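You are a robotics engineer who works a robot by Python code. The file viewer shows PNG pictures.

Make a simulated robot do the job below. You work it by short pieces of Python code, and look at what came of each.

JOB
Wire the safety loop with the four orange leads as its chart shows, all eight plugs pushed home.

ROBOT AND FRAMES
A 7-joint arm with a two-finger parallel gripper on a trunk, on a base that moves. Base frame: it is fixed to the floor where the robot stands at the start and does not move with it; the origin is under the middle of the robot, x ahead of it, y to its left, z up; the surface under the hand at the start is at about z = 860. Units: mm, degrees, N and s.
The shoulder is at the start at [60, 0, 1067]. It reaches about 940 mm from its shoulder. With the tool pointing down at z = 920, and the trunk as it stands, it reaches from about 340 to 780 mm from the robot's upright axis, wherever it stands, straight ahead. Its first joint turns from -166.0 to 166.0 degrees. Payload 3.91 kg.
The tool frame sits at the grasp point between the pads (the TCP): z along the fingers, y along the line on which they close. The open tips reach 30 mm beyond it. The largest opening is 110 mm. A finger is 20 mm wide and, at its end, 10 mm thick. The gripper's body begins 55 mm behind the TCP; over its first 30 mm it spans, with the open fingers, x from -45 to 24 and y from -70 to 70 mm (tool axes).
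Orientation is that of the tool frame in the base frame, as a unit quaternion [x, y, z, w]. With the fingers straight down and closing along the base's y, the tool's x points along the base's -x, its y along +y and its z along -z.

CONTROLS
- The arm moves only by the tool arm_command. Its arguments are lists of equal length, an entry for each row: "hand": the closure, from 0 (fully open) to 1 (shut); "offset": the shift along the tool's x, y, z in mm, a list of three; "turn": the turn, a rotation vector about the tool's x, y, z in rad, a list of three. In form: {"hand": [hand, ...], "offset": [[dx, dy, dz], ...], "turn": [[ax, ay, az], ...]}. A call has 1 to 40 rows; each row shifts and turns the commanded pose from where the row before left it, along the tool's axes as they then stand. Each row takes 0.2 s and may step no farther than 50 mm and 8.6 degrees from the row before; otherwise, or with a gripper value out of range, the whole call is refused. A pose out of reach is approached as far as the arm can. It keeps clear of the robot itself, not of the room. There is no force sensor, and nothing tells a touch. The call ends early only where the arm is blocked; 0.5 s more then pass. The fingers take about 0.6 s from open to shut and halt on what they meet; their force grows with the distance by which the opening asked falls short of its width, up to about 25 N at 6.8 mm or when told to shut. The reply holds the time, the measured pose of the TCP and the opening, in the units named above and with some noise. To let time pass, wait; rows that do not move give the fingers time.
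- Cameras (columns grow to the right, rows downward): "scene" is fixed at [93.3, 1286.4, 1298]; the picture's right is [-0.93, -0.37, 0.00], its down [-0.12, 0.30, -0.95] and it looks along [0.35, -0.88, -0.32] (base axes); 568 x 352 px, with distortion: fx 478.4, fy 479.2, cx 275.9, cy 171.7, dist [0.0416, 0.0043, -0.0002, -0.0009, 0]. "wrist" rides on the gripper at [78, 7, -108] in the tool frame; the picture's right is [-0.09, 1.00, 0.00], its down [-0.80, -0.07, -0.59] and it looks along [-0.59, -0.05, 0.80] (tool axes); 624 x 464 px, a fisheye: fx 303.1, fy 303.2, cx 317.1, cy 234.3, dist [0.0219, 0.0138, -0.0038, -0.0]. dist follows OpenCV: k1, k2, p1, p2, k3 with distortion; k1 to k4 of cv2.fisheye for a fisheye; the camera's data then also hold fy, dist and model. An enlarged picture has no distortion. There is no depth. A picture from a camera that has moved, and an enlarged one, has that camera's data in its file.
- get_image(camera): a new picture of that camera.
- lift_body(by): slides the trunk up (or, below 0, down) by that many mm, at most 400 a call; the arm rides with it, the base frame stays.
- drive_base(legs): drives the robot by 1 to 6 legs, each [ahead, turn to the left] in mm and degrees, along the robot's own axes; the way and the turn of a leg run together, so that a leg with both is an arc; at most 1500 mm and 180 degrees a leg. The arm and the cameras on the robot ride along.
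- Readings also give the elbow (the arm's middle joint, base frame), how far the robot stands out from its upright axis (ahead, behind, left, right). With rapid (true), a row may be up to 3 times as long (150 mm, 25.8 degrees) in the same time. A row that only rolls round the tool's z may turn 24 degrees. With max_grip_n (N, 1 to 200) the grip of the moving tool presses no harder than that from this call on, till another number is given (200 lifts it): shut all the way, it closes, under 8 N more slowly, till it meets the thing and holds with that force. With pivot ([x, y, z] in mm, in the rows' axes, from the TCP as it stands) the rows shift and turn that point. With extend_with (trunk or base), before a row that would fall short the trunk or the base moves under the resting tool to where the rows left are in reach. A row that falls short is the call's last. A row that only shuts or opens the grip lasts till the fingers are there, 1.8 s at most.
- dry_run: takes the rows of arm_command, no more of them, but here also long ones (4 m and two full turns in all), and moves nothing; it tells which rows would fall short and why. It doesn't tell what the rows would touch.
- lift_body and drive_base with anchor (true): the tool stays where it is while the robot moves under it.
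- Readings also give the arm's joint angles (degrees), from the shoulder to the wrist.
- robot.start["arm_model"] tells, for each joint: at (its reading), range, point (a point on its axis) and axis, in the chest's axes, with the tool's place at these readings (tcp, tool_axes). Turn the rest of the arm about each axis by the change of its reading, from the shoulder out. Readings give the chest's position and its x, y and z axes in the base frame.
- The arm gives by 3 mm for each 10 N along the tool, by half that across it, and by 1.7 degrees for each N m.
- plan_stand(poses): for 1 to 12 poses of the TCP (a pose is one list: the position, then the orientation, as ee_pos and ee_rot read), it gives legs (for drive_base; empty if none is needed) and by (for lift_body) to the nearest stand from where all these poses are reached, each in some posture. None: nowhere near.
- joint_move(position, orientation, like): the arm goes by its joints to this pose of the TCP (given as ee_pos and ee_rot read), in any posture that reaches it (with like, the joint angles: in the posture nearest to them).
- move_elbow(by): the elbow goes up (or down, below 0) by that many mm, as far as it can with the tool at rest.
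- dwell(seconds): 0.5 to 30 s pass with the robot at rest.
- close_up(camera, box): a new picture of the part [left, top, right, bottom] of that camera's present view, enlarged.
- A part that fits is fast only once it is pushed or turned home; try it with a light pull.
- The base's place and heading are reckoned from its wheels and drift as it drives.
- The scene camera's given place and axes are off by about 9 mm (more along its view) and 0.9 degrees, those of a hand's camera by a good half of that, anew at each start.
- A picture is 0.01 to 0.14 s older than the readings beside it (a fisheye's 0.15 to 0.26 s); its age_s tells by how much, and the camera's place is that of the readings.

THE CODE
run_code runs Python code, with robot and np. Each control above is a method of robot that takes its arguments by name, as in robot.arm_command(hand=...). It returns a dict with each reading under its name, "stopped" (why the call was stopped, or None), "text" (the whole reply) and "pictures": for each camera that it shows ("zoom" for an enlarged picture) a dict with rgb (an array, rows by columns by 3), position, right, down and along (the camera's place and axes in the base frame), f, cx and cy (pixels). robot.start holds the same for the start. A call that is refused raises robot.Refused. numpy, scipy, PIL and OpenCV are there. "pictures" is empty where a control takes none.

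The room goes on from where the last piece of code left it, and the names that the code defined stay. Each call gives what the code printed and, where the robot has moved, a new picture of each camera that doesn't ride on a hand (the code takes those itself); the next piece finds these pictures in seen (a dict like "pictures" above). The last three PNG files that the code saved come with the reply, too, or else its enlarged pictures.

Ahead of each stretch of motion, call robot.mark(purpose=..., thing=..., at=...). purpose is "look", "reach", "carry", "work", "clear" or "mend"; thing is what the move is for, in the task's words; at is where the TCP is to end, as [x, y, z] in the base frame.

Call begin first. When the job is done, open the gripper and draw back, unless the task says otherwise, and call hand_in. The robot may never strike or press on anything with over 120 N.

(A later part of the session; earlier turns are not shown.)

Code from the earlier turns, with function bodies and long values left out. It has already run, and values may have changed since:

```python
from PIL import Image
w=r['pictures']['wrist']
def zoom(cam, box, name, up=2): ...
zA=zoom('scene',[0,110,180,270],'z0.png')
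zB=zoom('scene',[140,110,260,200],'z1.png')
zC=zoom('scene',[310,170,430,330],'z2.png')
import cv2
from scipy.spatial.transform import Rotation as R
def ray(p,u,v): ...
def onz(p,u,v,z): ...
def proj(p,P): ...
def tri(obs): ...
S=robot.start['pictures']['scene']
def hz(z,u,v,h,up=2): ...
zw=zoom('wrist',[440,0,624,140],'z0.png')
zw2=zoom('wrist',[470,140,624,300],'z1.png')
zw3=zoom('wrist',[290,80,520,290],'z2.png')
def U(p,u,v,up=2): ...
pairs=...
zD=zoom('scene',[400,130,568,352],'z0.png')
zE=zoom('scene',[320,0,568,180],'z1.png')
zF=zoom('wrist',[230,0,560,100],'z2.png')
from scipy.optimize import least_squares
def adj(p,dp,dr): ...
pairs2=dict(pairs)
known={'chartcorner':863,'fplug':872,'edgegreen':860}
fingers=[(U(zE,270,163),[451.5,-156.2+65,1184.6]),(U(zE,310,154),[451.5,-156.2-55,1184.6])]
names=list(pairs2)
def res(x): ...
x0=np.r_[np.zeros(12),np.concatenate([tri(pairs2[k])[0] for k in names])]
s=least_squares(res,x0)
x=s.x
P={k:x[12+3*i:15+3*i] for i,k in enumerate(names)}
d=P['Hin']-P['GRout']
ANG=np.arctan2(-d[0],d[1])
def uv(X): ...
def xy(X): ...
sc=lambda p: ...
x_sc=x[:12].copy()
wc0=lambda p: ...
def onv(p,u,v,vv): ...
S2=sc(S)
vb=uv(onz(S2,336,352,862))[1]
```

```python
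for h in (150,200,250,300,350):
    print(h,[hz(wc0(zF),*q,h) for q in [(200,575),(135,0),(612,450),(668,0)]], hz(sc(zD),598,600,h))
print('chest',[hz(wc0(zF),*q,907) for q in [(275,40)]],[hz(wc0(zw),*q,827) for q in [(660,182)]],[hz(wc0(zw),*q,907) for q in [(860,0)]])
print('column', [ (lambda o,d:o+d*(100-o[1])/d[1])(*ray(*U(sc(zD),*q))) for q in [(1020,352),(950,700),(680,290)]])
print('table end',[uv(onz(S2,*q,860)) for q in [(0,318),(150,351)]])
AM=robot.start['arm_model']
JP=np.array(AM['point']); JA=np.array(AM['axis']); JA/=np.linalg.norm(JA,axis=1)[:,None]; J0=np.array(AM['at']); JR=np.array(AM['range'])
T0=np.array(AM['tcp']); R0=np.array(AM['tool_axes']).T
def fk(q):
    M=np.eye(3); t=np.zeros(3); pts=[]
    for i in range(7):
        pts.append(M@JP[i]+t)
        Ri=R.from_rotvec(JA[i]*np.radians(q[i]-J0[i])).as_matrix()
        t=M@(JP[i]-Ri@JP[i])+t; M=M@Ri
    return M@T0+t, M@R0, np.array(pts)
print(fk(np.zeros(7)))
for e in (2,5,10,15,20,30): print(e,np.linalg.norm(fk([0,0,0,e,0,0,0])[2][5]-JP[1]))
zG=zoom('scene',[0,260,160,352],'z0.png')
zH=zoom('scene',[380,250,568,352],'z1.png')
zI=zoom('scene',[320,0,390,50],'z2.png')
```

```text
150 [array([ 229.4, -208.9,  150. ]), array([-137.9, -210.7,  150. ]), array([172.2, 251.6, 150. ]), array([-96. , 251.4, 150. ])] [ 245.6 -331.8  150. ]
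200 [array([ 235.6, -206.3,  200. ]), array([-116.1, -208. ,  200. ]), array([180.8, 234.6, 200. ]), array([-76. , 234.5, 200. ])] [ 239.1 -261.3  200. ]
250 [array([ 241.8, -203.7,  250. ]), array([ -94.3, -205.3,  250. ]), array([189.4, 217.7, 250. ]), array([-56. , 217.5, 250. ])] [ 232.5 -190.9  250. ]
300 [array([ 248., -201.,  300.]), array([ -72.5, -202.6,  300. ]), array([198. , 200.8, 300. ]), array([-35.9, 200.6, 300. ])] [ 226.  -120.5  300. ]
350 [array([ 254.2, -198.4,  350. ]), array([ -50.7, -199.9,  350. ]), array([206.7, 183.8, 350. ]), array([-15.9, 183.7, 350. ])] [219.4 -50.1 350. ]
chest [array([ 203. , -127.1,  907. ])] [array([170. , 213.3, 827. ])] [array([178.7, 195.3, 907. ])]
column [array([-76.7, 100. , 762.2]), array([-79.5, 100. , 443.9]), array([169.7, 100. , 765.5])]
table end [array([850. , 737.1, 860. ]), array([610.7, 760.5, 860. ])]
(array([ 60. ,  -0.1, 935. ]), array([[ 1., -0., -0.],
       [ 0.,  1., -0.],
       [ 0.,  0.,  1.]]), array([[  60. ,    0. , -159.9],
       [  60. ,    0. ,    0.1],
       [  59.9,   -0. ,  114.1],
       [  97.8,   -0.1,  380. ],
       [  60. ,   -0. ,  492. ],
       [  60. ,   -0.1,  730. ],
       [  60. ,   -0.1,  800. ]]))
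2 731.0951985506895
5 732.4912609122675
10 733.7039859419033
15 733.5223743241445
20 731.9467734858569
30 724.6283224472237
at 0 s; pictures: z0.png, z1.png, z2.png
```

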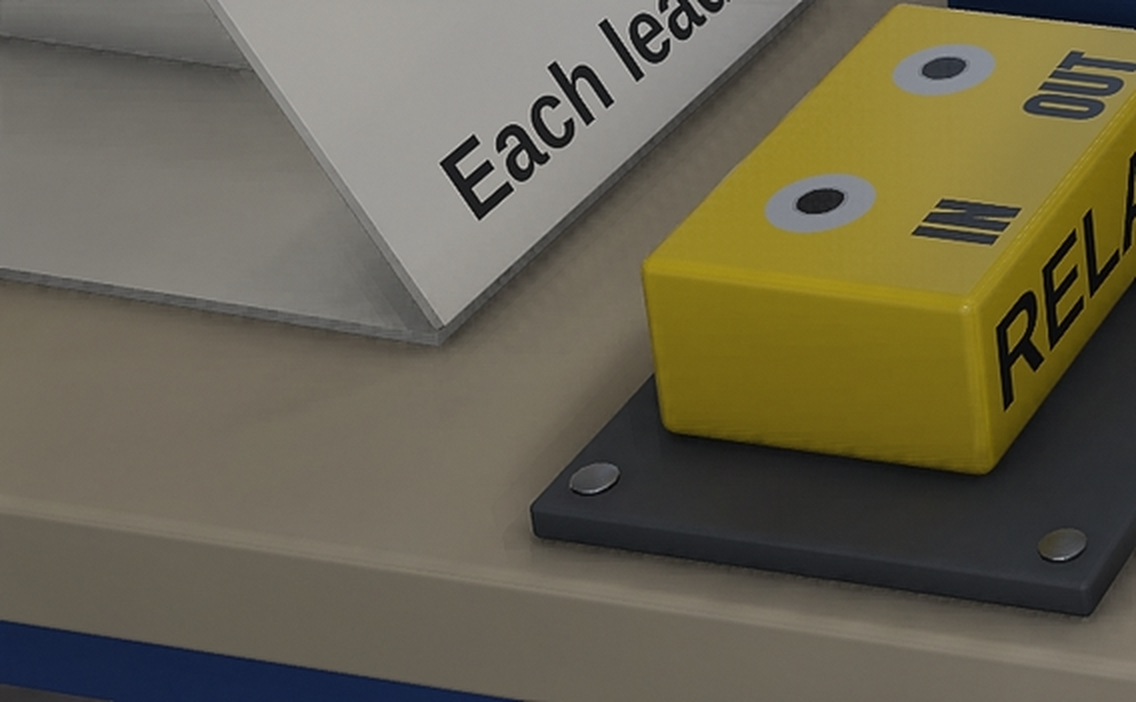

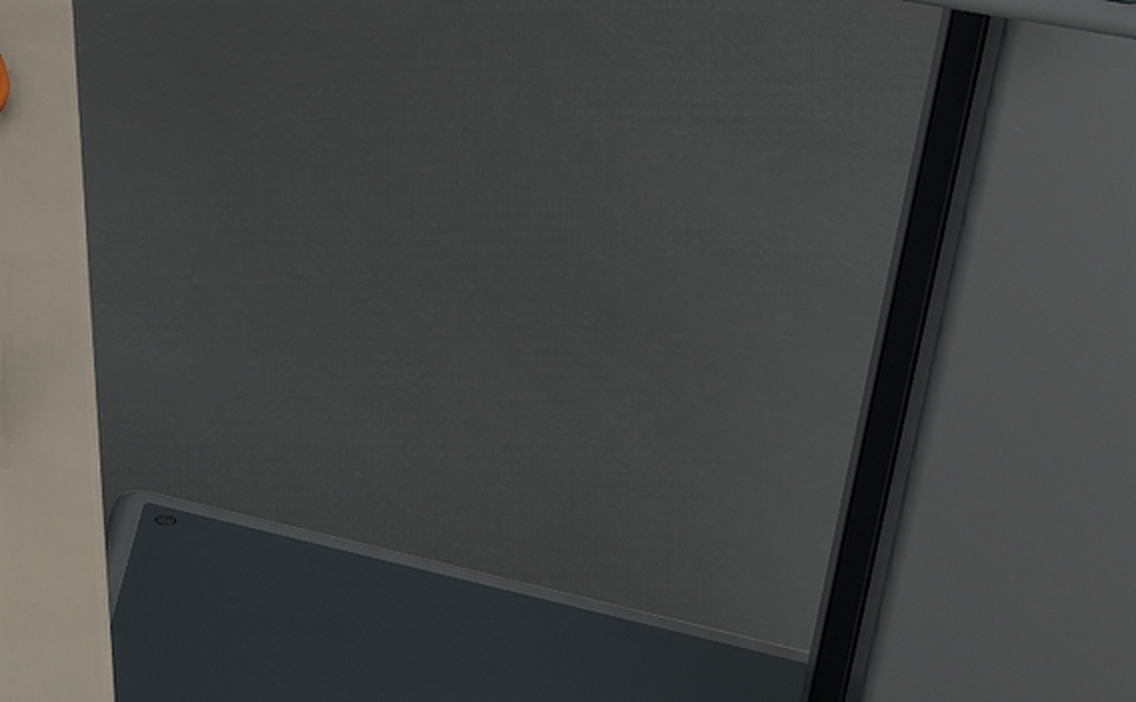

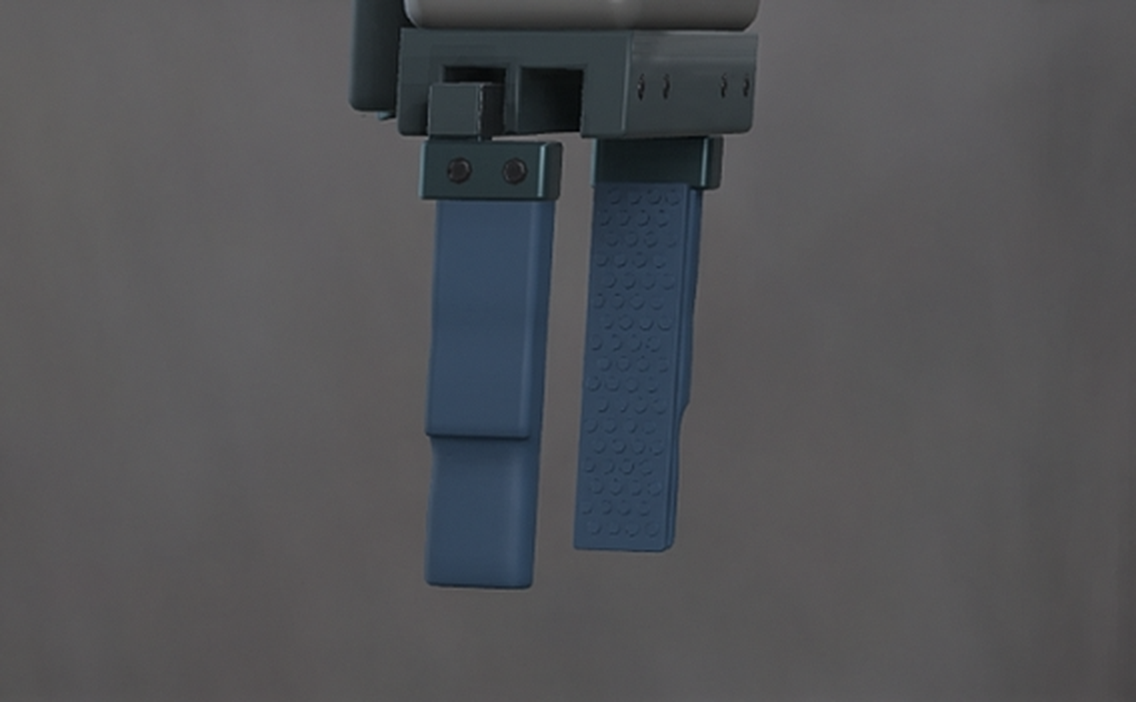

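```python
UP=np.array([0,0,1.])
def dirv(a):  # horizontal direction in base frame from bench angle a (0=+u, 90=+v)
    return xy([np.cos(np.radians(a)),np.sin(np.radians(a)),0])
def Rpick(pa,th):
    p=dirv(pa); t=np.radians(th)
    x=np.cos(t)*p+np.sin(t)*UP; z=np.sin(t)*p-np.cos(t)*UP
    return np.c_[x,np.cross(z,x),z]
def Rins(na,th):
    n=dirv(na); t=np.radians(th)
    x=-np.cos(t)*UP+np.sin(t)*n; z=-np.sin(t)*UP-np.cos(t)*n
    return np.c_[x,np.cross(z,x),z]
def pose(G,M,g=20): return np.array(G)-g*M[:,2],M
def pl(pm): return [float(a) for a in np.r_[pm[0],R.from_matrix(pm[1]).as_quat()]]
tests={'A':pose(xy([816,198,875]),Rpick(90,50)),'B':pose(xy([852,176,875]),Rpick(90,50)),'C':pose(xy([917,162,875]),Rpick(90,50)),
'F1':pose(xy([330,155,875]),Rpick(-70,45)),'F2':pose(xy([330,585,875]),Rpick(75,45)),
'Rin':pose(xy([690,694,940]),Rins(-70,50)),'GRo':pose(xy([690,266,940]),Rins(70,50)),'sec':pose(xy([830,-90,875]),Rpick(-90,50))}
for ks in (['A'],['C'],['A','B','C','Rin','GRo','sec'],list(tests),['F1'],['F2'],['Rin']):
    r=robot.plan_stand(poses=[pl(tests[k]) for k in ks]); print(ks,r['text'])
for uu in (950,1000,1100,1200):
    r=robot.plan_stand(poses=[pl(pose(xy([uu,162,875]),Rpick(90,50)))]); print(uu,r['text'])
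```

```text
['A'] legs: [[0.0, 18.4], [237.2, 0.0], [0.0, -18.4]]
by: -200.0
['C'] legs: [[0.0, 14.0], [309.2, 0.0], [0.0, 1.0]]
by: -200.0
['A', 'B', 'C', 'Rin', 'GRo', 'sec'] legs: [[0.0, 53.1], [375.0, 0.0], [0.0, -53.1]]
by: -200.0
['A', 'B', 'C', 'F1', 'F2', 'Rin', 'GRo', 'sec'] legs: [[0.0, 14.0], [309.2, 0.0], [0.0, 16.0]]
by: -200.0
['F1'] legs: []
by: 0.0
['F2'] legs: []
by: 0.0
['Rin'] legs: [[0.0, 53.1], [375.0, 0.0], [0.0, -53.1]]
by: -200.0
950 legs: [[0.0, 26.6], [335.4, 0.0], [0.0, -11.6]]
by: -200.0
1000 legs: [[0.0, 26.6], [335.4, 0.0], [0.0, -11.6]]
by: -200.0
1100 legs: None
by: None
1200 legs: None
by: None
at 0 s; pictures: scene
```

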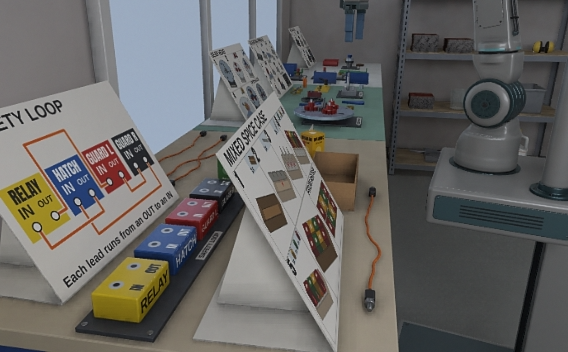

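```python
z1=zoom('scene',[415,140,525,245],'z0.png')
z2=zoom('wrist',[330,0,560,40],'z1.png')
z3=zoom('wrist',[400,0,500,30],'z2.png')
print(tri([U(sc(zD),680,290),U(wc0(zw),660,182)]))
print(tri([U(sc(zD),690,190),U(wc0(zw),865,0)]))
print(tri([U(sc(zD),733,57),U(wc0(zF),275,40)]))
```

```text
(array([164.3, 219.5, 818.4]), [2.1, 2.1])
(array([168. , 209.4, 891.9]), [3.48, 3.48])
(array([ 179.4, -128.6,  892.9]), [16.68, 16.68])
at 0 s; pictures: z0.png, z1.png, z2.png
```

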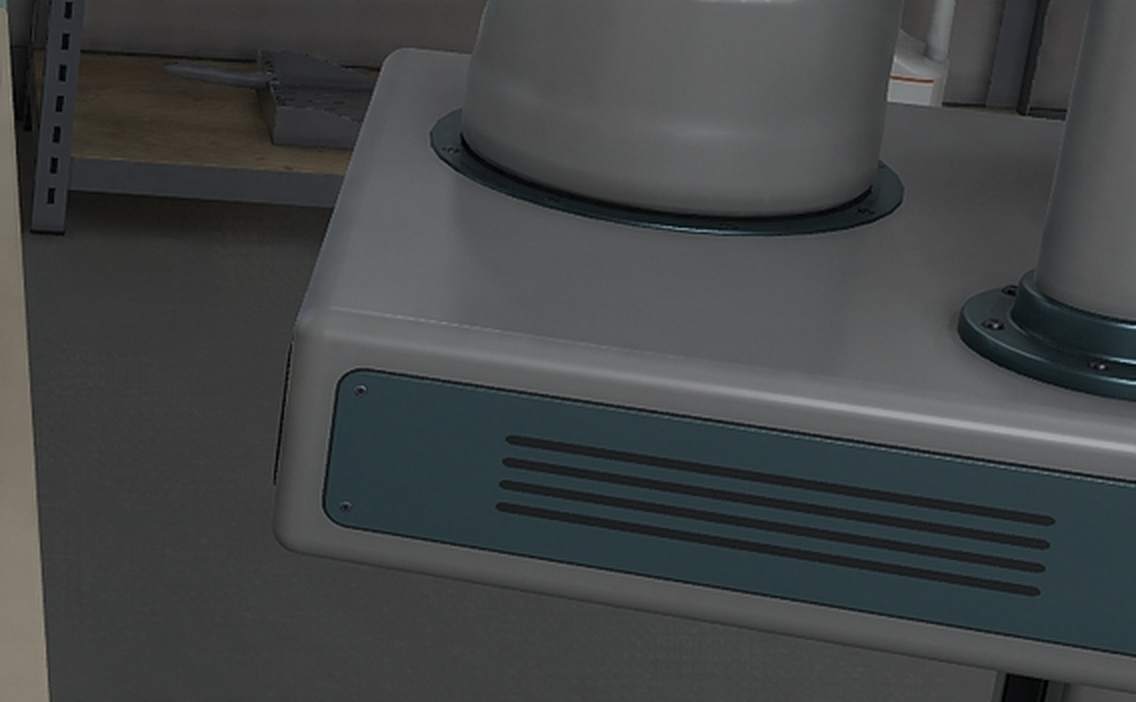

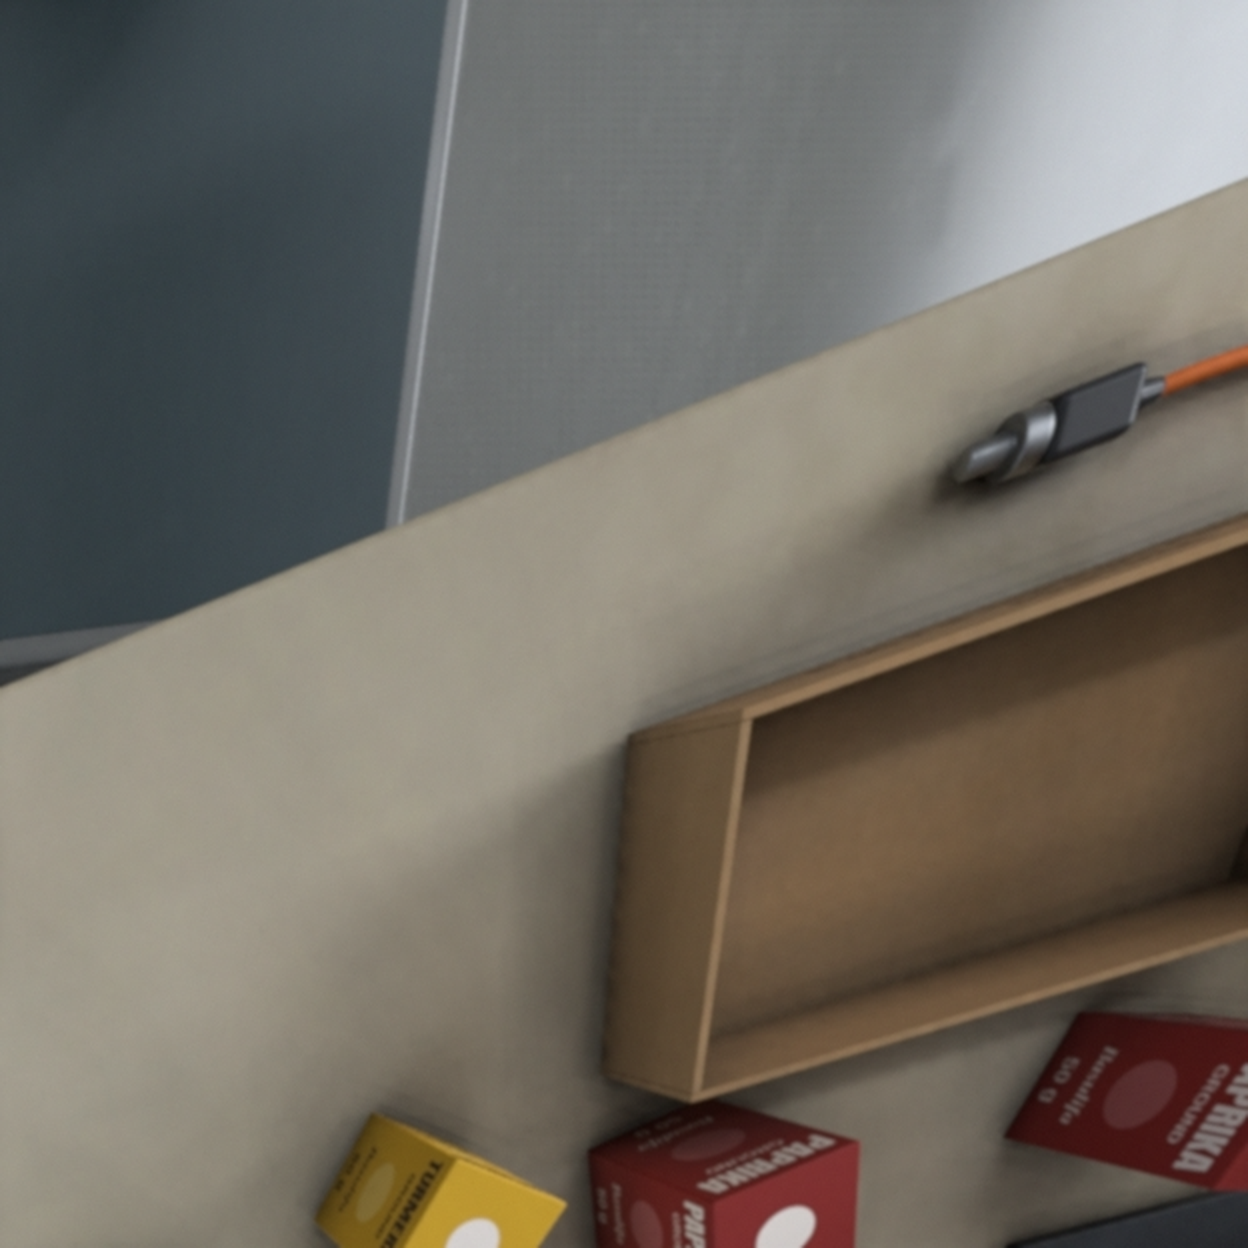

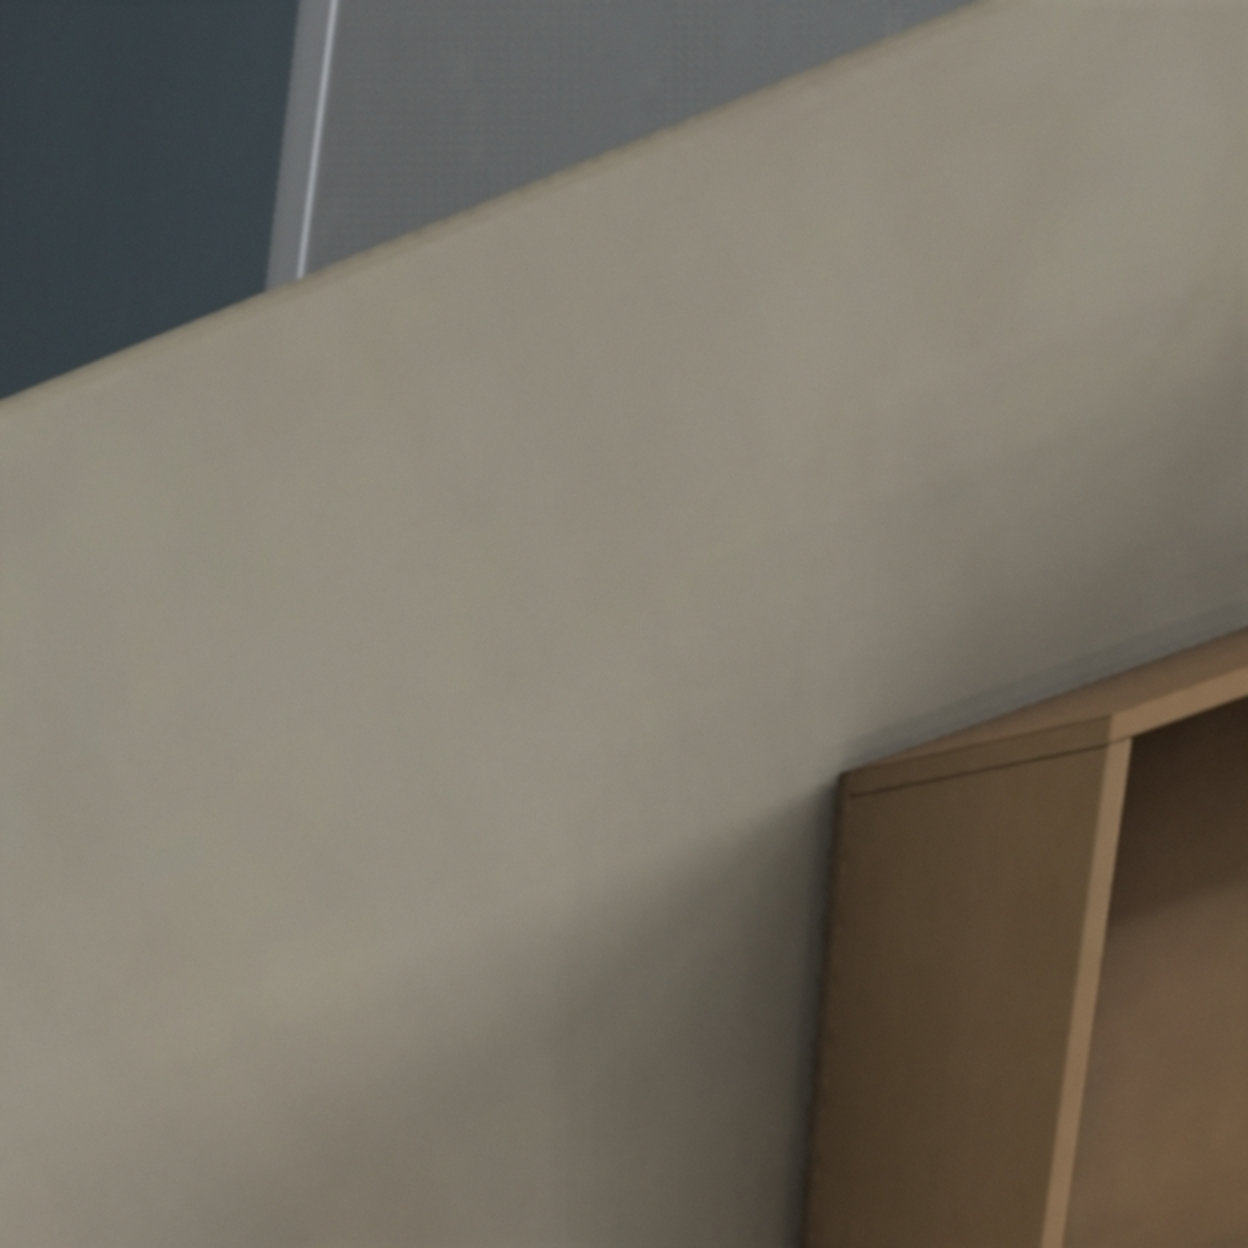

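```python
def Rz(a): return R.from_euler('z',a,degrees=True).as_matrix()
def ik(pos,M,chest,CM,q0=None,swivel=0,wsw=1.0):
    p=CM.T@(np.array(pos)-chest); Mc=CM.T@M
    W=p-205*Mc[:,2]-JP[1]
    if q0 is None:
        seeds=[np.array([-np.degrees(np.arctan2(W[1],W[0])),30,0,80,a,b,c]) for a,b in ((0,60),(60,60),(-60,60),(0,-40)) for c in (0,100,-100)]
    else: seeds=[np.array(q0,float)]
    def f(q):
        t,Mq,pts=fk(q)
        n=np.cross(W,UP); n/=np.linalg.norm(n); up=np.cross(n,W); up/=np.linalg.norm(up)
        e=pts[3]-pts[1]
        return np.r_[t-p,200*R.from_matrix(Mq@Mc.T).as_rotvec(),wsw*(np.degrees(np.arctan2(e@n,e@up))-swivel)*0.1]
    best=None
    for s0 in seeds:
        s=least_squares(f,np.clip(s0,JR[:,0]+1,JR[:,1]-1),bounds=(JR[:,0],JR[:,1]),max_nfev=40)
        if best is None or s.cost<best.cost: best=s
        if best.cost<1e-3: break
    pts=fk(best.x)[2]@CM.T+chest
    return best.x,np.sqrt(2*best.cost),pts
def segdist(a,b,c,d,n=25):
    A=a+(b-a)*np.linspace(0,1,n)[:,None]; t=np.clip((A-c)@(d-c)/((d-c)@(d-c)),0,1)
    return np.min(np.linalg.norm(A-c-t[:,None]*(d-c),axis=1))
SPT=[xy([547,268,1122]),xy([527,715,1124])]
tests={'A':pose(xy([816,198,875]),Rpick(90,50)),'C':pose(xy([917,162,875]),Rpick(90,50)),
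'F2':pose(xy([330,585,875]),Rpick(85,45)),'Rin':pose(xy([690,694,940]),Rins(-80,50)),'Hout':pose(xy([690,517,940]),Rins(-80,50)),
'tail':pose(xy([675,380,922]),Rpick(-90,45)),'GLin':pose(xy([690,443,940]),Rins(70,50)),'GRo':pose(xy([690,266,940]),Rins(70,50)),'sec':pose(xy([790,-90,875]),Rpick(-80,50))}
for v0 in (110,180):
    ch=xy([178,v0,1165]); CM=Rz(np.degrees(ANG)); print('v0',v0)
    for k,(p,M) in tests.items():
        q,e,pts=ik(p,M,ch,CM)
        print(k,q,'err %.1f'%e,'d %.0f'%np.linalg.norm(pts[5]-pts[1]),'fore %.0f'%segdist(pts[4],pts[5],*SPT),'wrist',uv(pts[5]))
```

```text
v0 110
A [ 8.3 65.  -0.  81.7 59.6 61.6 38.2] err 0.0 d 602 fore 281 wrist [ 816.    25.6 1019.6]
C [10.  80.7 -0.  44.2 51.4 75.  56.7] err 0.0 d 705 fore 304 wrist [ 917.   -10.4 1019.6]
F2 [-69.4  49.3   7.  134.8  -5.3 -48.1 172. ] err 0.6 d 351 fore 213 wrist [ 316.1  426.5 1034.1]
Rin [-42.8  62.9  -0.   66.4  55.4  41.  -97.5] err 0.0 d 652 fore 125 wrist [ 715.1  551.6 1112.4]
Hout [ -29.    50.2   -0.    95.3   66.7   41.4 -125.9] err 0.0 d 548 fore 142 wrist [ 715.1  374.6 1112.4]
tail [-44.5  61.   -0.   77.1 -30.9  78.7 -29.1] err 0.0 d 618 fore 93 wrist [ 675.   539.1 1081.1]
GLin [-43.1  69.3  -0.   52.3 -17.   94.9 157.2] err 0.0 d 689 fore 122 wrist [ 739.5  578.9 1112.4]
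GRo [-30.2  53.8  -0.   86.8 -25.4  73.8 155. ] err 0.0 d 583 fore 154 wrist [ 739.5  401.9 1112.4]
sec [  3.3  59.6  -0.   96.5 -82.5  48.7 -31.5] err 0.0 d 543 fore 240 wrist [ 760.1   79.7 1019.6]
v0 180
A [14.9 66.5 -0.  77.8 54.1 66.  38.1] err 0.0 d 616 fore 263 wrist [ 816.    25.6 1019.6]
C [15.6 85.3 -0.  34.1 48.1 82.2 57.8] err 0.0 d 720 fore 281 wrist [ 917.   -10.4 1019.6]
F2 [-67.9  49.9   4.4 145.5  -8.9 -59.4 172. ] err 0.4 d 290 fore 207 wrist [ 316.1  426.5 1034.1]
Rin [ -37.9   56.7   -0.    80.3   61.9   40.1 -110.4] err 0.0 d 607 fore 137 wrist [ 715.1  551.6 1112.4]
Hout [ -22.2   47.4   -0.   102.1   66.6   43.2 -133.6] err 0.0 d 518 fore 146 wrist [ 715.1  374.6 1112.4]
tail [-39.4  55.8  -0.   89.5 -35.3  71.  -27.7] err 0.0 d 572 fore 102 wrist [ 675.   539.1 1081.1]
GLin [-38.5  61.5  -0.   69.5 -19.7  84.9 156.7] err 0.0 d 643 fore 144 wrist [ 739.5  578.9 1112.4]
GRo [-23.9  50.5  -0.   94.6 -30.   68.1 153.6] err 0.0 d 551 fore 161 wrist [ 739.5  401.9 1112.4]
sec [ 10.9  60.3  -0.   94.6 -87.9  45.7 -33.6] err 0.0 d 551 fore 229 wrist [ 760.1   79.7 1019.6]
at 0 s; pictures: none, as the robot has not moved
```

```python
from scipy.interpolate import CubicSpline, PchipInterpolator
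from scipy.spatial.transform import RotationSpline, Slerp
import json
rs=[robot.get_image(camera='wrist') for _ in range(4)]
for r in rs: print(r.get('time'),r.get('ee_pos'),r.get('ee_rot'), r['pictures']['wrist']['position'])
print(r.keys())
ST=dict(p=np.array(robot.start['ee_pos'],float),M=R.from_quat(robot.start['ee_rot']).as_matrix(),w=110.,last=robot.start)
GZ=20.  # grasp point, this far beyond the TCP
def path(wps,ws=None,step=32,rot=7.5,n=None,ease=2.0,g=GZ):
    """wps: list of (grasp point in base frame, M). returns list of (tcp,M,opening)"""
    Ps=[ST['p']+g*ST['M'][:,2]]+[np.array(a,float) for a,_ in wps]; Ms=[ST['M']]+[m for _,m in wps]
    Ws=[ST['w']]+(list(ws) if ws is not None else [ST['w']]*len(wps))
    L=[0]
    for i in range(1,len(Ps)):
        L.append(L[-1]+max(np.linalg.norm(Ps[i]-Ps[i-1])/step,np.degrees(R.from_matrix(Ms[i-1].T@Ms[i]).magnitude())/rot,0.3))
    L=np.array(L); Rs=R.from_matrix(Ms)
    if len(Ps)==2: fp=lambda s:Ps[0]+(Ps[1]-Ps[0])*(np.array(s)[:,None]/L[-1]); fr=Slerp(L,Rs)
    else: fp=PchipInterpolator(L,np.array(Ps)); fr=RotationSpline(L,Rs)
    N=n or max(1,int(np.ceil(L[-1]+ease)))
    while True:
        t=np.arange(N)+.5; e=min(ease,N/2)
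        v=np.sin(np.pi/2*np.clip(np.minimum(t,N-t)/(e+.5),0,1)) if e>0 else np.ones(N)
        s=np.clip(np.cumsum(v)/v.sum()*L[-1],0,L[-1])
        Pm=fp(s); Mm=fr(s).as_matrix(); Wm=np.interp(s,L,Ws)
        out=[(Pm[i]-g*Mm[i][:,2],Mm[i],Wm[i]) for i in range(N)]
        rw=rows(out)
        if max(np.linalg.norm(rw['offset'],axis=1))<49 and np.degrees(max(np.linalg.norm(rw['turn'],axis=1)))<8.5: return out
        N+=1
def rows(tr):
    p,M=ST['p'],ST['M']; o=[];t=[];h=[]
    for p2,M2,w2 in tr:
        o.append([float(a) for a in M.T@(p2-p)]); t.append([float(a) for a in R.from_matrix(M.T@M2).as_rotvec()]); h.append(float(np.clip(1-w2/110,0,1))); p,M=p2,M2
    return dict(hand=h,offset=o,turn=t)
def meas(r): return np.array(r['ee_pos'],float),R.from_quat(r['ee_rot']).as_matrix()
def report(r):
    ST['last']=r; p,M=meas(r)
    print('t',r['time'],'stop',r['stopped'],'G(uv)',uv(p+GZ*M[:,2]),'err(uv)',uv(p-ST['p']),'rot err',np.degrees(uv(R.from_matrix(M@ST['M'].T).as_rotvec())).round(2).tolist(),'w',r['grip_width'],'q',r['joint angles'],'chest',uv(r['chest position']),'elbow',uv(r['elbow']))
def go(tr,**kw):
    for i in range(0,len(tr),40):
        part=tr[i:i+40]
        r=robot.arm_command(**rows(part),**kw)
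        ST['p'],ST['M'],ST['w']=part[-1]
        report(r)
        if r['stopped']: print(r['text']); break
    return r
def dry(tr):
    r=robot.dry_run(**rows(tr[:40])); print(len(tr),'rows:',r['text'])
def sim(tr,every=3):
    r=ST['last']; ch=np.array(r['chest position']); CM=np.array(r['chest axes']).T; q=r['joint angles']
    for i,(p,M,w_) in enumerate(tr):
        q,e,pts=ik(p,M,ch,CM,q0=q,wsw=.3)
        if i%every==0 or i==len(tr)-1: print(i,'G',uv(p+GZ*M[:,2]),'q',q.round(0),'e %.1f'%e,'d %.0f'%np.linalg.norm(pts[5]-pts[1]),'wr',uv(pts[5]).round(0),'cam',uv(p+M@[78,7,-108]).round(0),'fore %.0f hand %.0f'%(segdist(pts[4],pts[5],*SPT),segdist(pts[5],p,*SPT)))
def mark(purpose,thing,tr): robot.mark(purpose=purpose,thing=thing,at=[round(float(a),1) for a in tr[-1][0]])
tr=path([(xy([340,110,1170]),Rpick(142,12)),(xy([235,450,1060]),Rpick(102,33))],ws=[80,40],step=40)
sim(tr); dry(tr)
```

```text
None None None [ 371.8 -149.8 1323.5]
None None None [ 371.8 -149.8 1323.5]
None None None [ 371.8 -149.8 1323.5]
None None None [ 371.8 -149.8 1323.5]
dict_keys(['stopped', 'text', 'taken', 'pictures'])
0 G [ 409.  -231.9 1194.6] q [ 20.   4.  -0.  96.   0.  80. -20.] e 0.0 d 543 wr [ 411. -233. 1420.] cam [ 335. -209. 1323.] fore 591 hand 527
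3 G [ 390.8 -124.8 1191.3] q [  7.  -4.   0. 105.   0.  82.   1.] e 0.0 d 504 wr [ 404. -131. 1416.] cam [ 328.  -95. 1324.] fore 515 hand 432
6 G [ 368.5  -12.6 1183. ] q [ -9.  -8.   0. 111.   3.  83.  25.] e 0.0 d 476 wr [ 394.  -25. 1406.] cam [ 318.   22. 1320.] fore 436 hand 342
9 G [ 343.2   97.1 1171.5] q [-26.  -8.   0. 114.   9.  82.  50.] e 0.0 d 463 wr [ 379.   71. 1392.] cam [ 307.  133. 1312.] fore 374 hand 274
12 G [ 314.9  204.3 1152.4] q [-41.  -6.   0. 116.  17.  74.  72.] e 0.0 d 454 wr [ 357.  154. 1368.] cam [ 293.  235. 1298.] fore 331 hand 243
15 G [ 283.4  309.4 1119.6] q [-54.  -2.   1. 118.  27.  59.  90.] e 0.0 d 441 wr [ 323.  228. 1326.] cam [ 276.  329. 1268.] fore 305 hand 257
18 G [ 248.7  412.3 1077.3] q [-67.   6.  -0. 119.  37.  40. 103.] e 0.0 d 434 wr [ 279.  302. 1271.] cam [ 253.  416. 1227.] fore 305 hand 283
20 G [ 235.  450. 1060.] q [-71.   9.  -0. 119.  42.  33. 106.] e 0.0 d 437 wr [ 260.  330. 1249.] cam [ 243.  447. 1210.] fore 310 hand 295
21 rows: every row is in reach
at 0 s; pictures: scene
```

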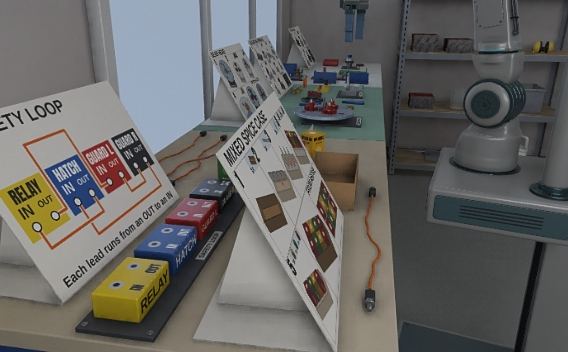

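```python
tr=path([(xy([325,130,1165]),Rpick(140,12)),(xy([195,470,1010]),Rpick(100,36))],ws=[80,40],step=40)
sim(tr,5)
mark('reach','front orange lead, first plug',tr)
r=go(tr)
VIEWS=[]
def wpic(name=None,up=2):
    r=robot.get_image(camera='wrist'); p=r['pictures']['wrist']
    if name: Image.fromarray(p['rgb']).resize((624*up,464*up),Image.LANCZOS).save(name)
    return p
w1=wpic('z0.png'); print(w1['position'], r['ee_pos'], r['pictures'].keys())
```

```text
0 G [ 408.7 -231.6 1194.6] q [ 20.   4.  -0.  96.   0.  80. -19.] e 0.0 d 543 wr [ 410. -233. 1420.] cam [ 335. -208. 1323.] fore 591 hand 527
5 G [ 371.7  -46.4 1185.5] q [ -4.  -8.   0. 111.   2.  83.  18.] e 0.0 d 478 wr [ 392.  -56. 1409.] cam [ 316.  -12. 1321.] fore 460 hand 369
10 G [ 323.5  135.  1164.3] q [-33.  -9.   0. 116.  11.  79.  59.] e 0.0 d 452 wr [ 360.  104. 1384.] cam [ 291.  172. 1306.] fore 362 hand 266
15 G [ 265.2  305.7 1108.2] q [-56.  -3.   0. 122.  27.  57.  89.] e 0.0 d 423 wr [ 306.  227. 1315.] cam [ 257.  325. 1257.] fore 312 hand 273
20 G [ 199.5  460.4 1016.5] q [-76.  12.  -0. 125.  58.  24.  93.] e 0.0 d 405 wr [ 224.  333. 1200.] cam [ 208.  452. 1166.] fore 329 hand 326
21 G [ 195.  470. 1010.] q [-78.  14.  -0. 125.  62.  22.  91.] e 0.0 d 406 wr [ 218.  340. 1192.] cam [ 204.  459. 1159.] fore 333 hand 331
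t 5.1 stop None G(uv) [ 194.6  469.5 1007.9] err(uv) [-0.3 -0.4 -2.1] rot err [-0.27, -0.04, 0.15] w 39.7 q [-37.2, 18.4, 45.9, 124.9, 27.6, 12.9, 121.0] chest [   0.8   -0.9 1067.6] elbow [ 180.2   76.  1418.9]
[ 107.   489.8 1158.3] [100.5, 488.2, 1024.1] dict_keys([])
at 5 s; pictures: scene, z0.png
```

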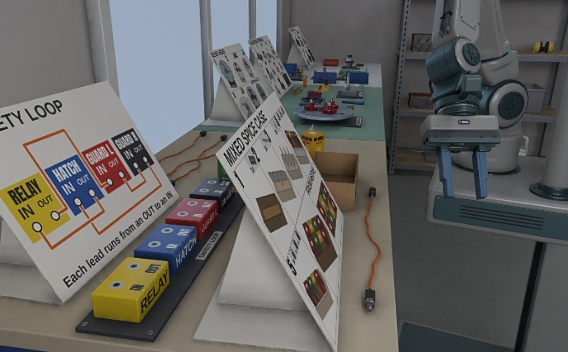

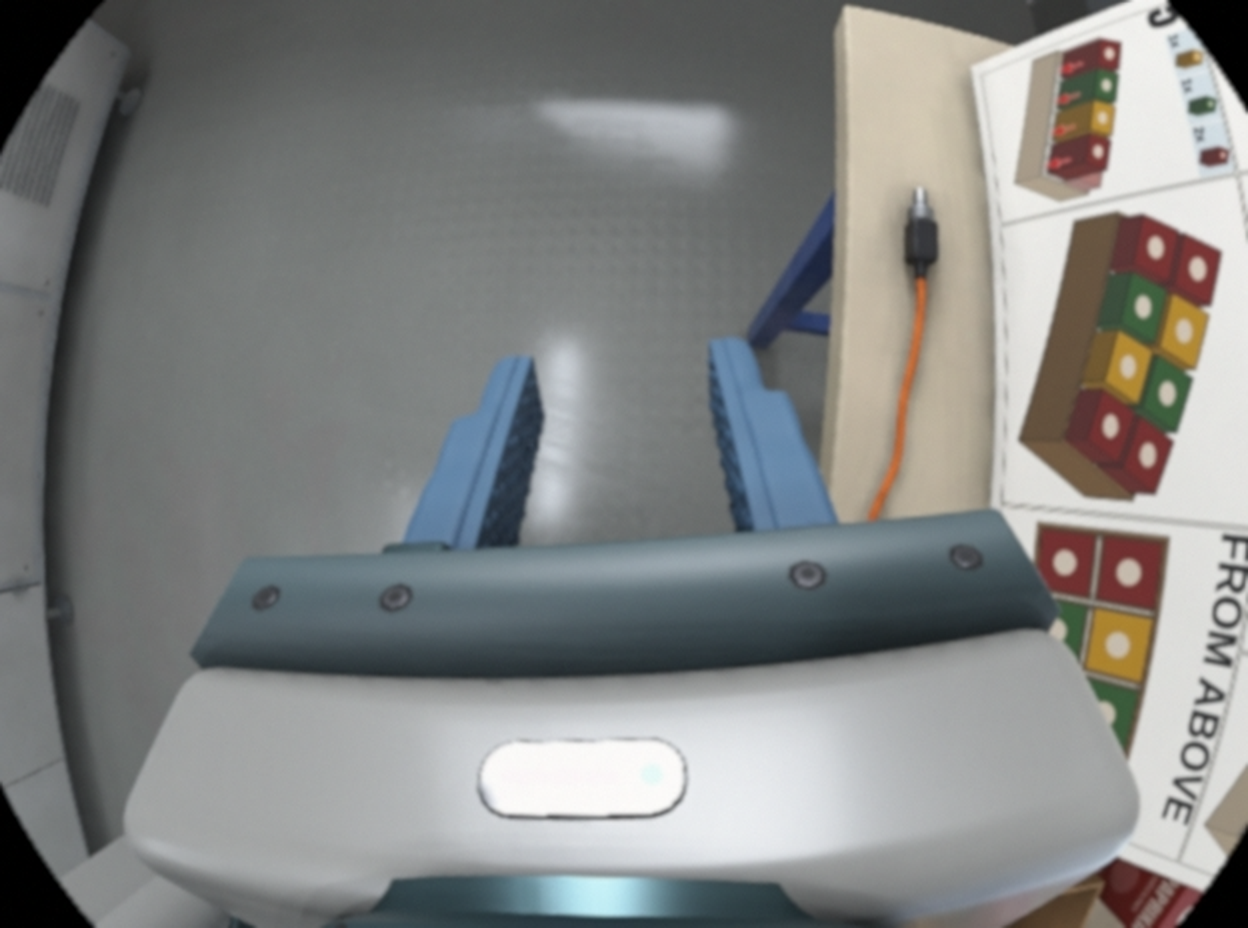

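```python
za=zoom('wrist',[340,90,460,210],'z0.png',up=1)
zb1=zoom('wrist',[422,80,500,158],'z1.png',up=2)
zh=zoom('scene',[400,30,530,205],'z2.png')
print(uv(hz(w1,757,347,0)), [uv(hz(w1,826,360,h)) for h in (0,100,200,250)])
```

```text
[353.5 696.2   0. ] [array([492.7, 687.9,   0. ]), array([467.7, 668.1, 100. ]), array([442.7, 648.3, 200. ]), array([430.2, 638.3, 250. ])]
at 5 s; pictures: z0.png, z1.png, z2.png
```

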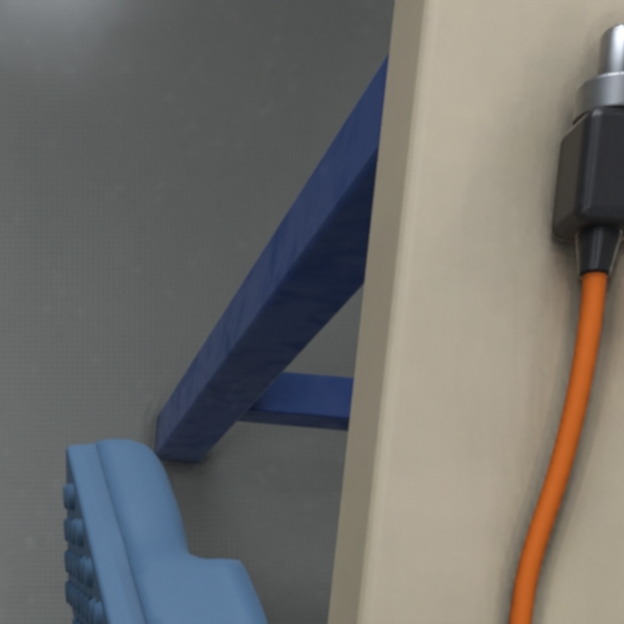

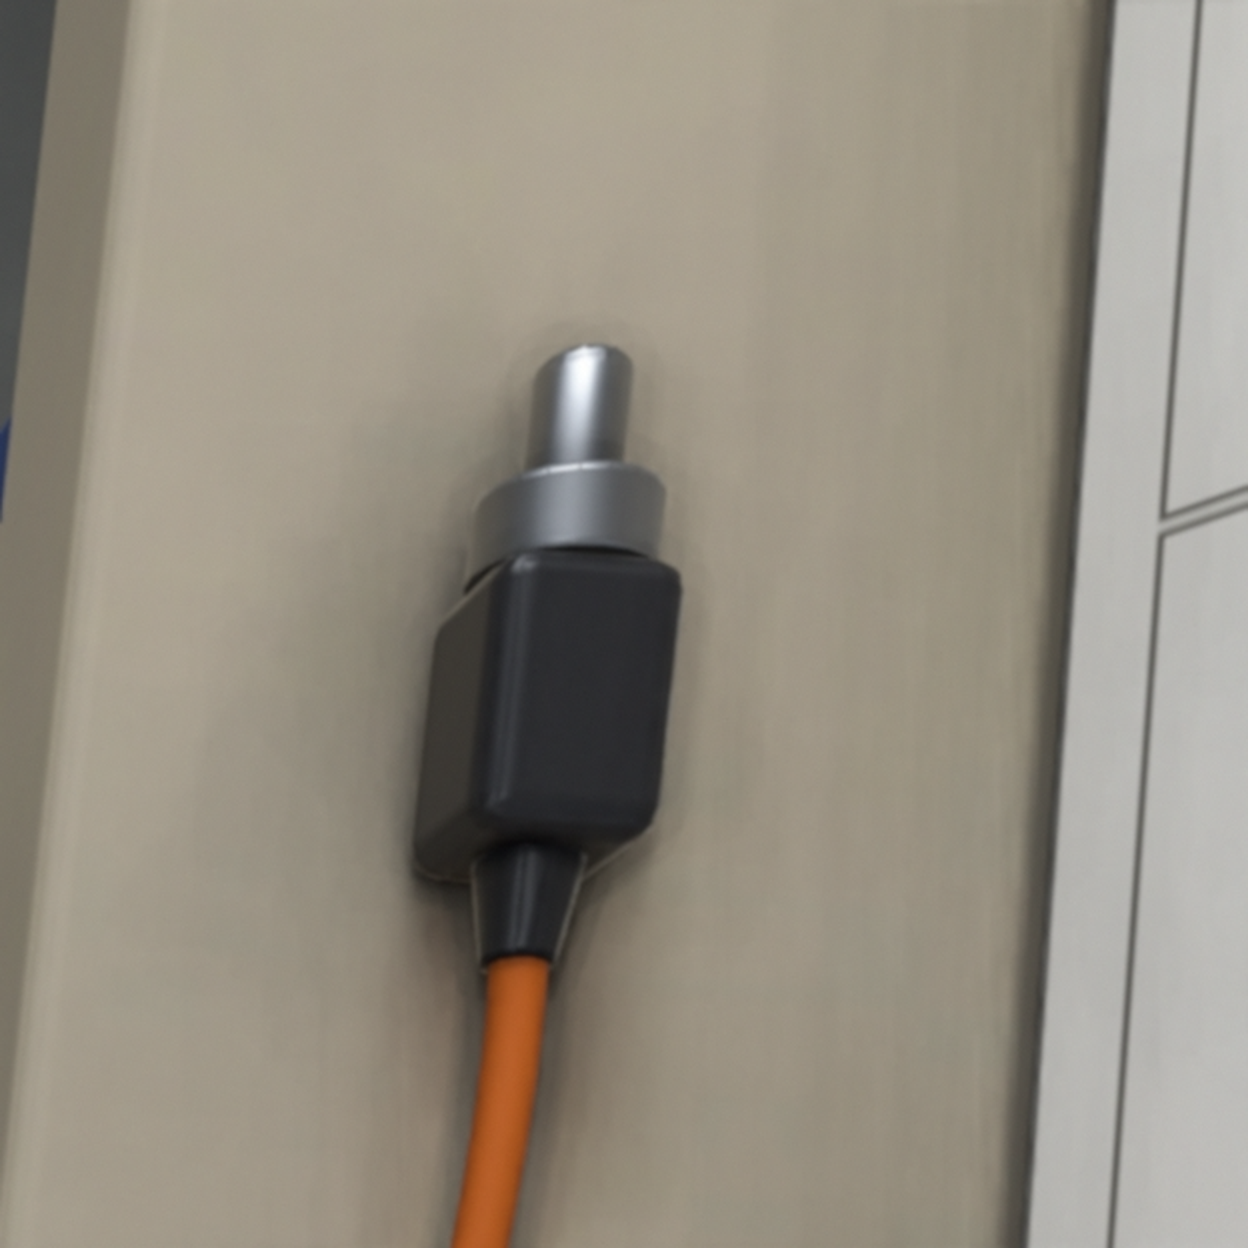

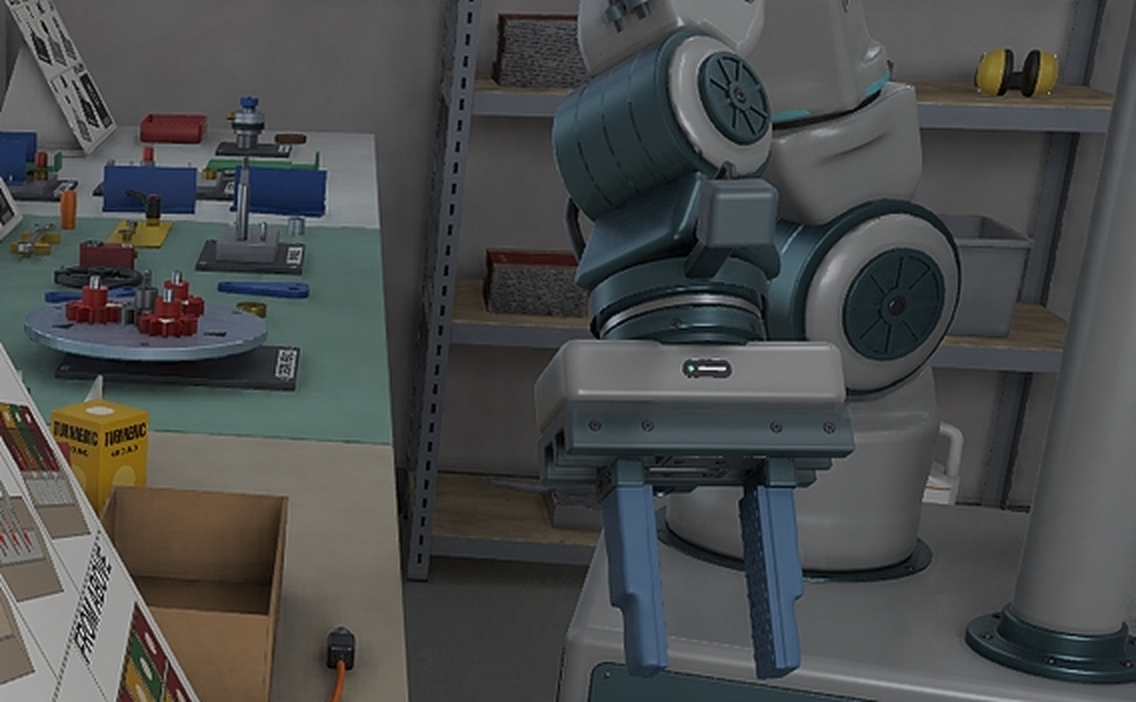

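```python
def tag(p):
    p['tp'],p['tM']=meas(ST['last']); return p
for p in (w1,za,zb1): tag(p)
for p in (w,zw,zw2,zw3,zF,z2,z3): p['tp'],p['tM']=meas(robot.start)
def wz(box,name=None,up=2):
    z=robot.close_up(camera='wrist',box=[float(b) for b in box])['pictures']['zoom']; tag(z)
    if name: save(z,name,up)
    return z
def save(z,name,up=2,pts=(),lines=(),crop=None):
    im=cv2.resize(z['rgb'],None,fx=up,fy=up,interpolation=cv2.INTER_CUBIC)
    f=lambda q:tuple(int(round(((a+.5)*up-.5)*16)) for a in q)
    for L in lines:
        for a,b in zip(L[:-1],L[1:]): cv2.line(im,f(a),f(b),(0,255,0),1,cv2.LINE_AA,4)
    for q in pts: cv2.circle(im,f(q),40,(255,0,0),1,cv2.LINE_AA,4)
    if crop: im=im[crop[1]:crop[3],crop[0]:crop[2]]
    Image.fromarray(im).save(name)
zf1=wz([235,125,395,285])
tp,tM=meas(ST['last'])
pts=[proj(zf1,tp+tM@[x,y,30]) for x in (10,-10) for y in (-29.85,-19.85,19.85,29.85)]
save(zf1,'z0.png',2,pts)
zf2=wz([100,200,520,420],'z1.png')
print({k:v for k,v in zf1.items() if k not in('rgb',)})
```

```text
{'position': array([ 107. ,  489.8, 1158.3]), 'right': array([ 1. ,  0.3, -0.1]), 'down': array([ 0.3, -1. ,  0. ]), 'along': array([-0., -0., -1.]), 'f': 1108.5, 'cx': 320.3, 'cy': 429.5, 'age_s': 0.193, 'tp': array([ 100.5,  488.2, 1024.1]), 'tM': array([[-0.3,  0.9, -0.2],
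       [ 0.8,  0.4,  0.5],
       [ 0.6, -0. , -0.8]])}
at 5 s; pictures: z0.png, z1.png
```

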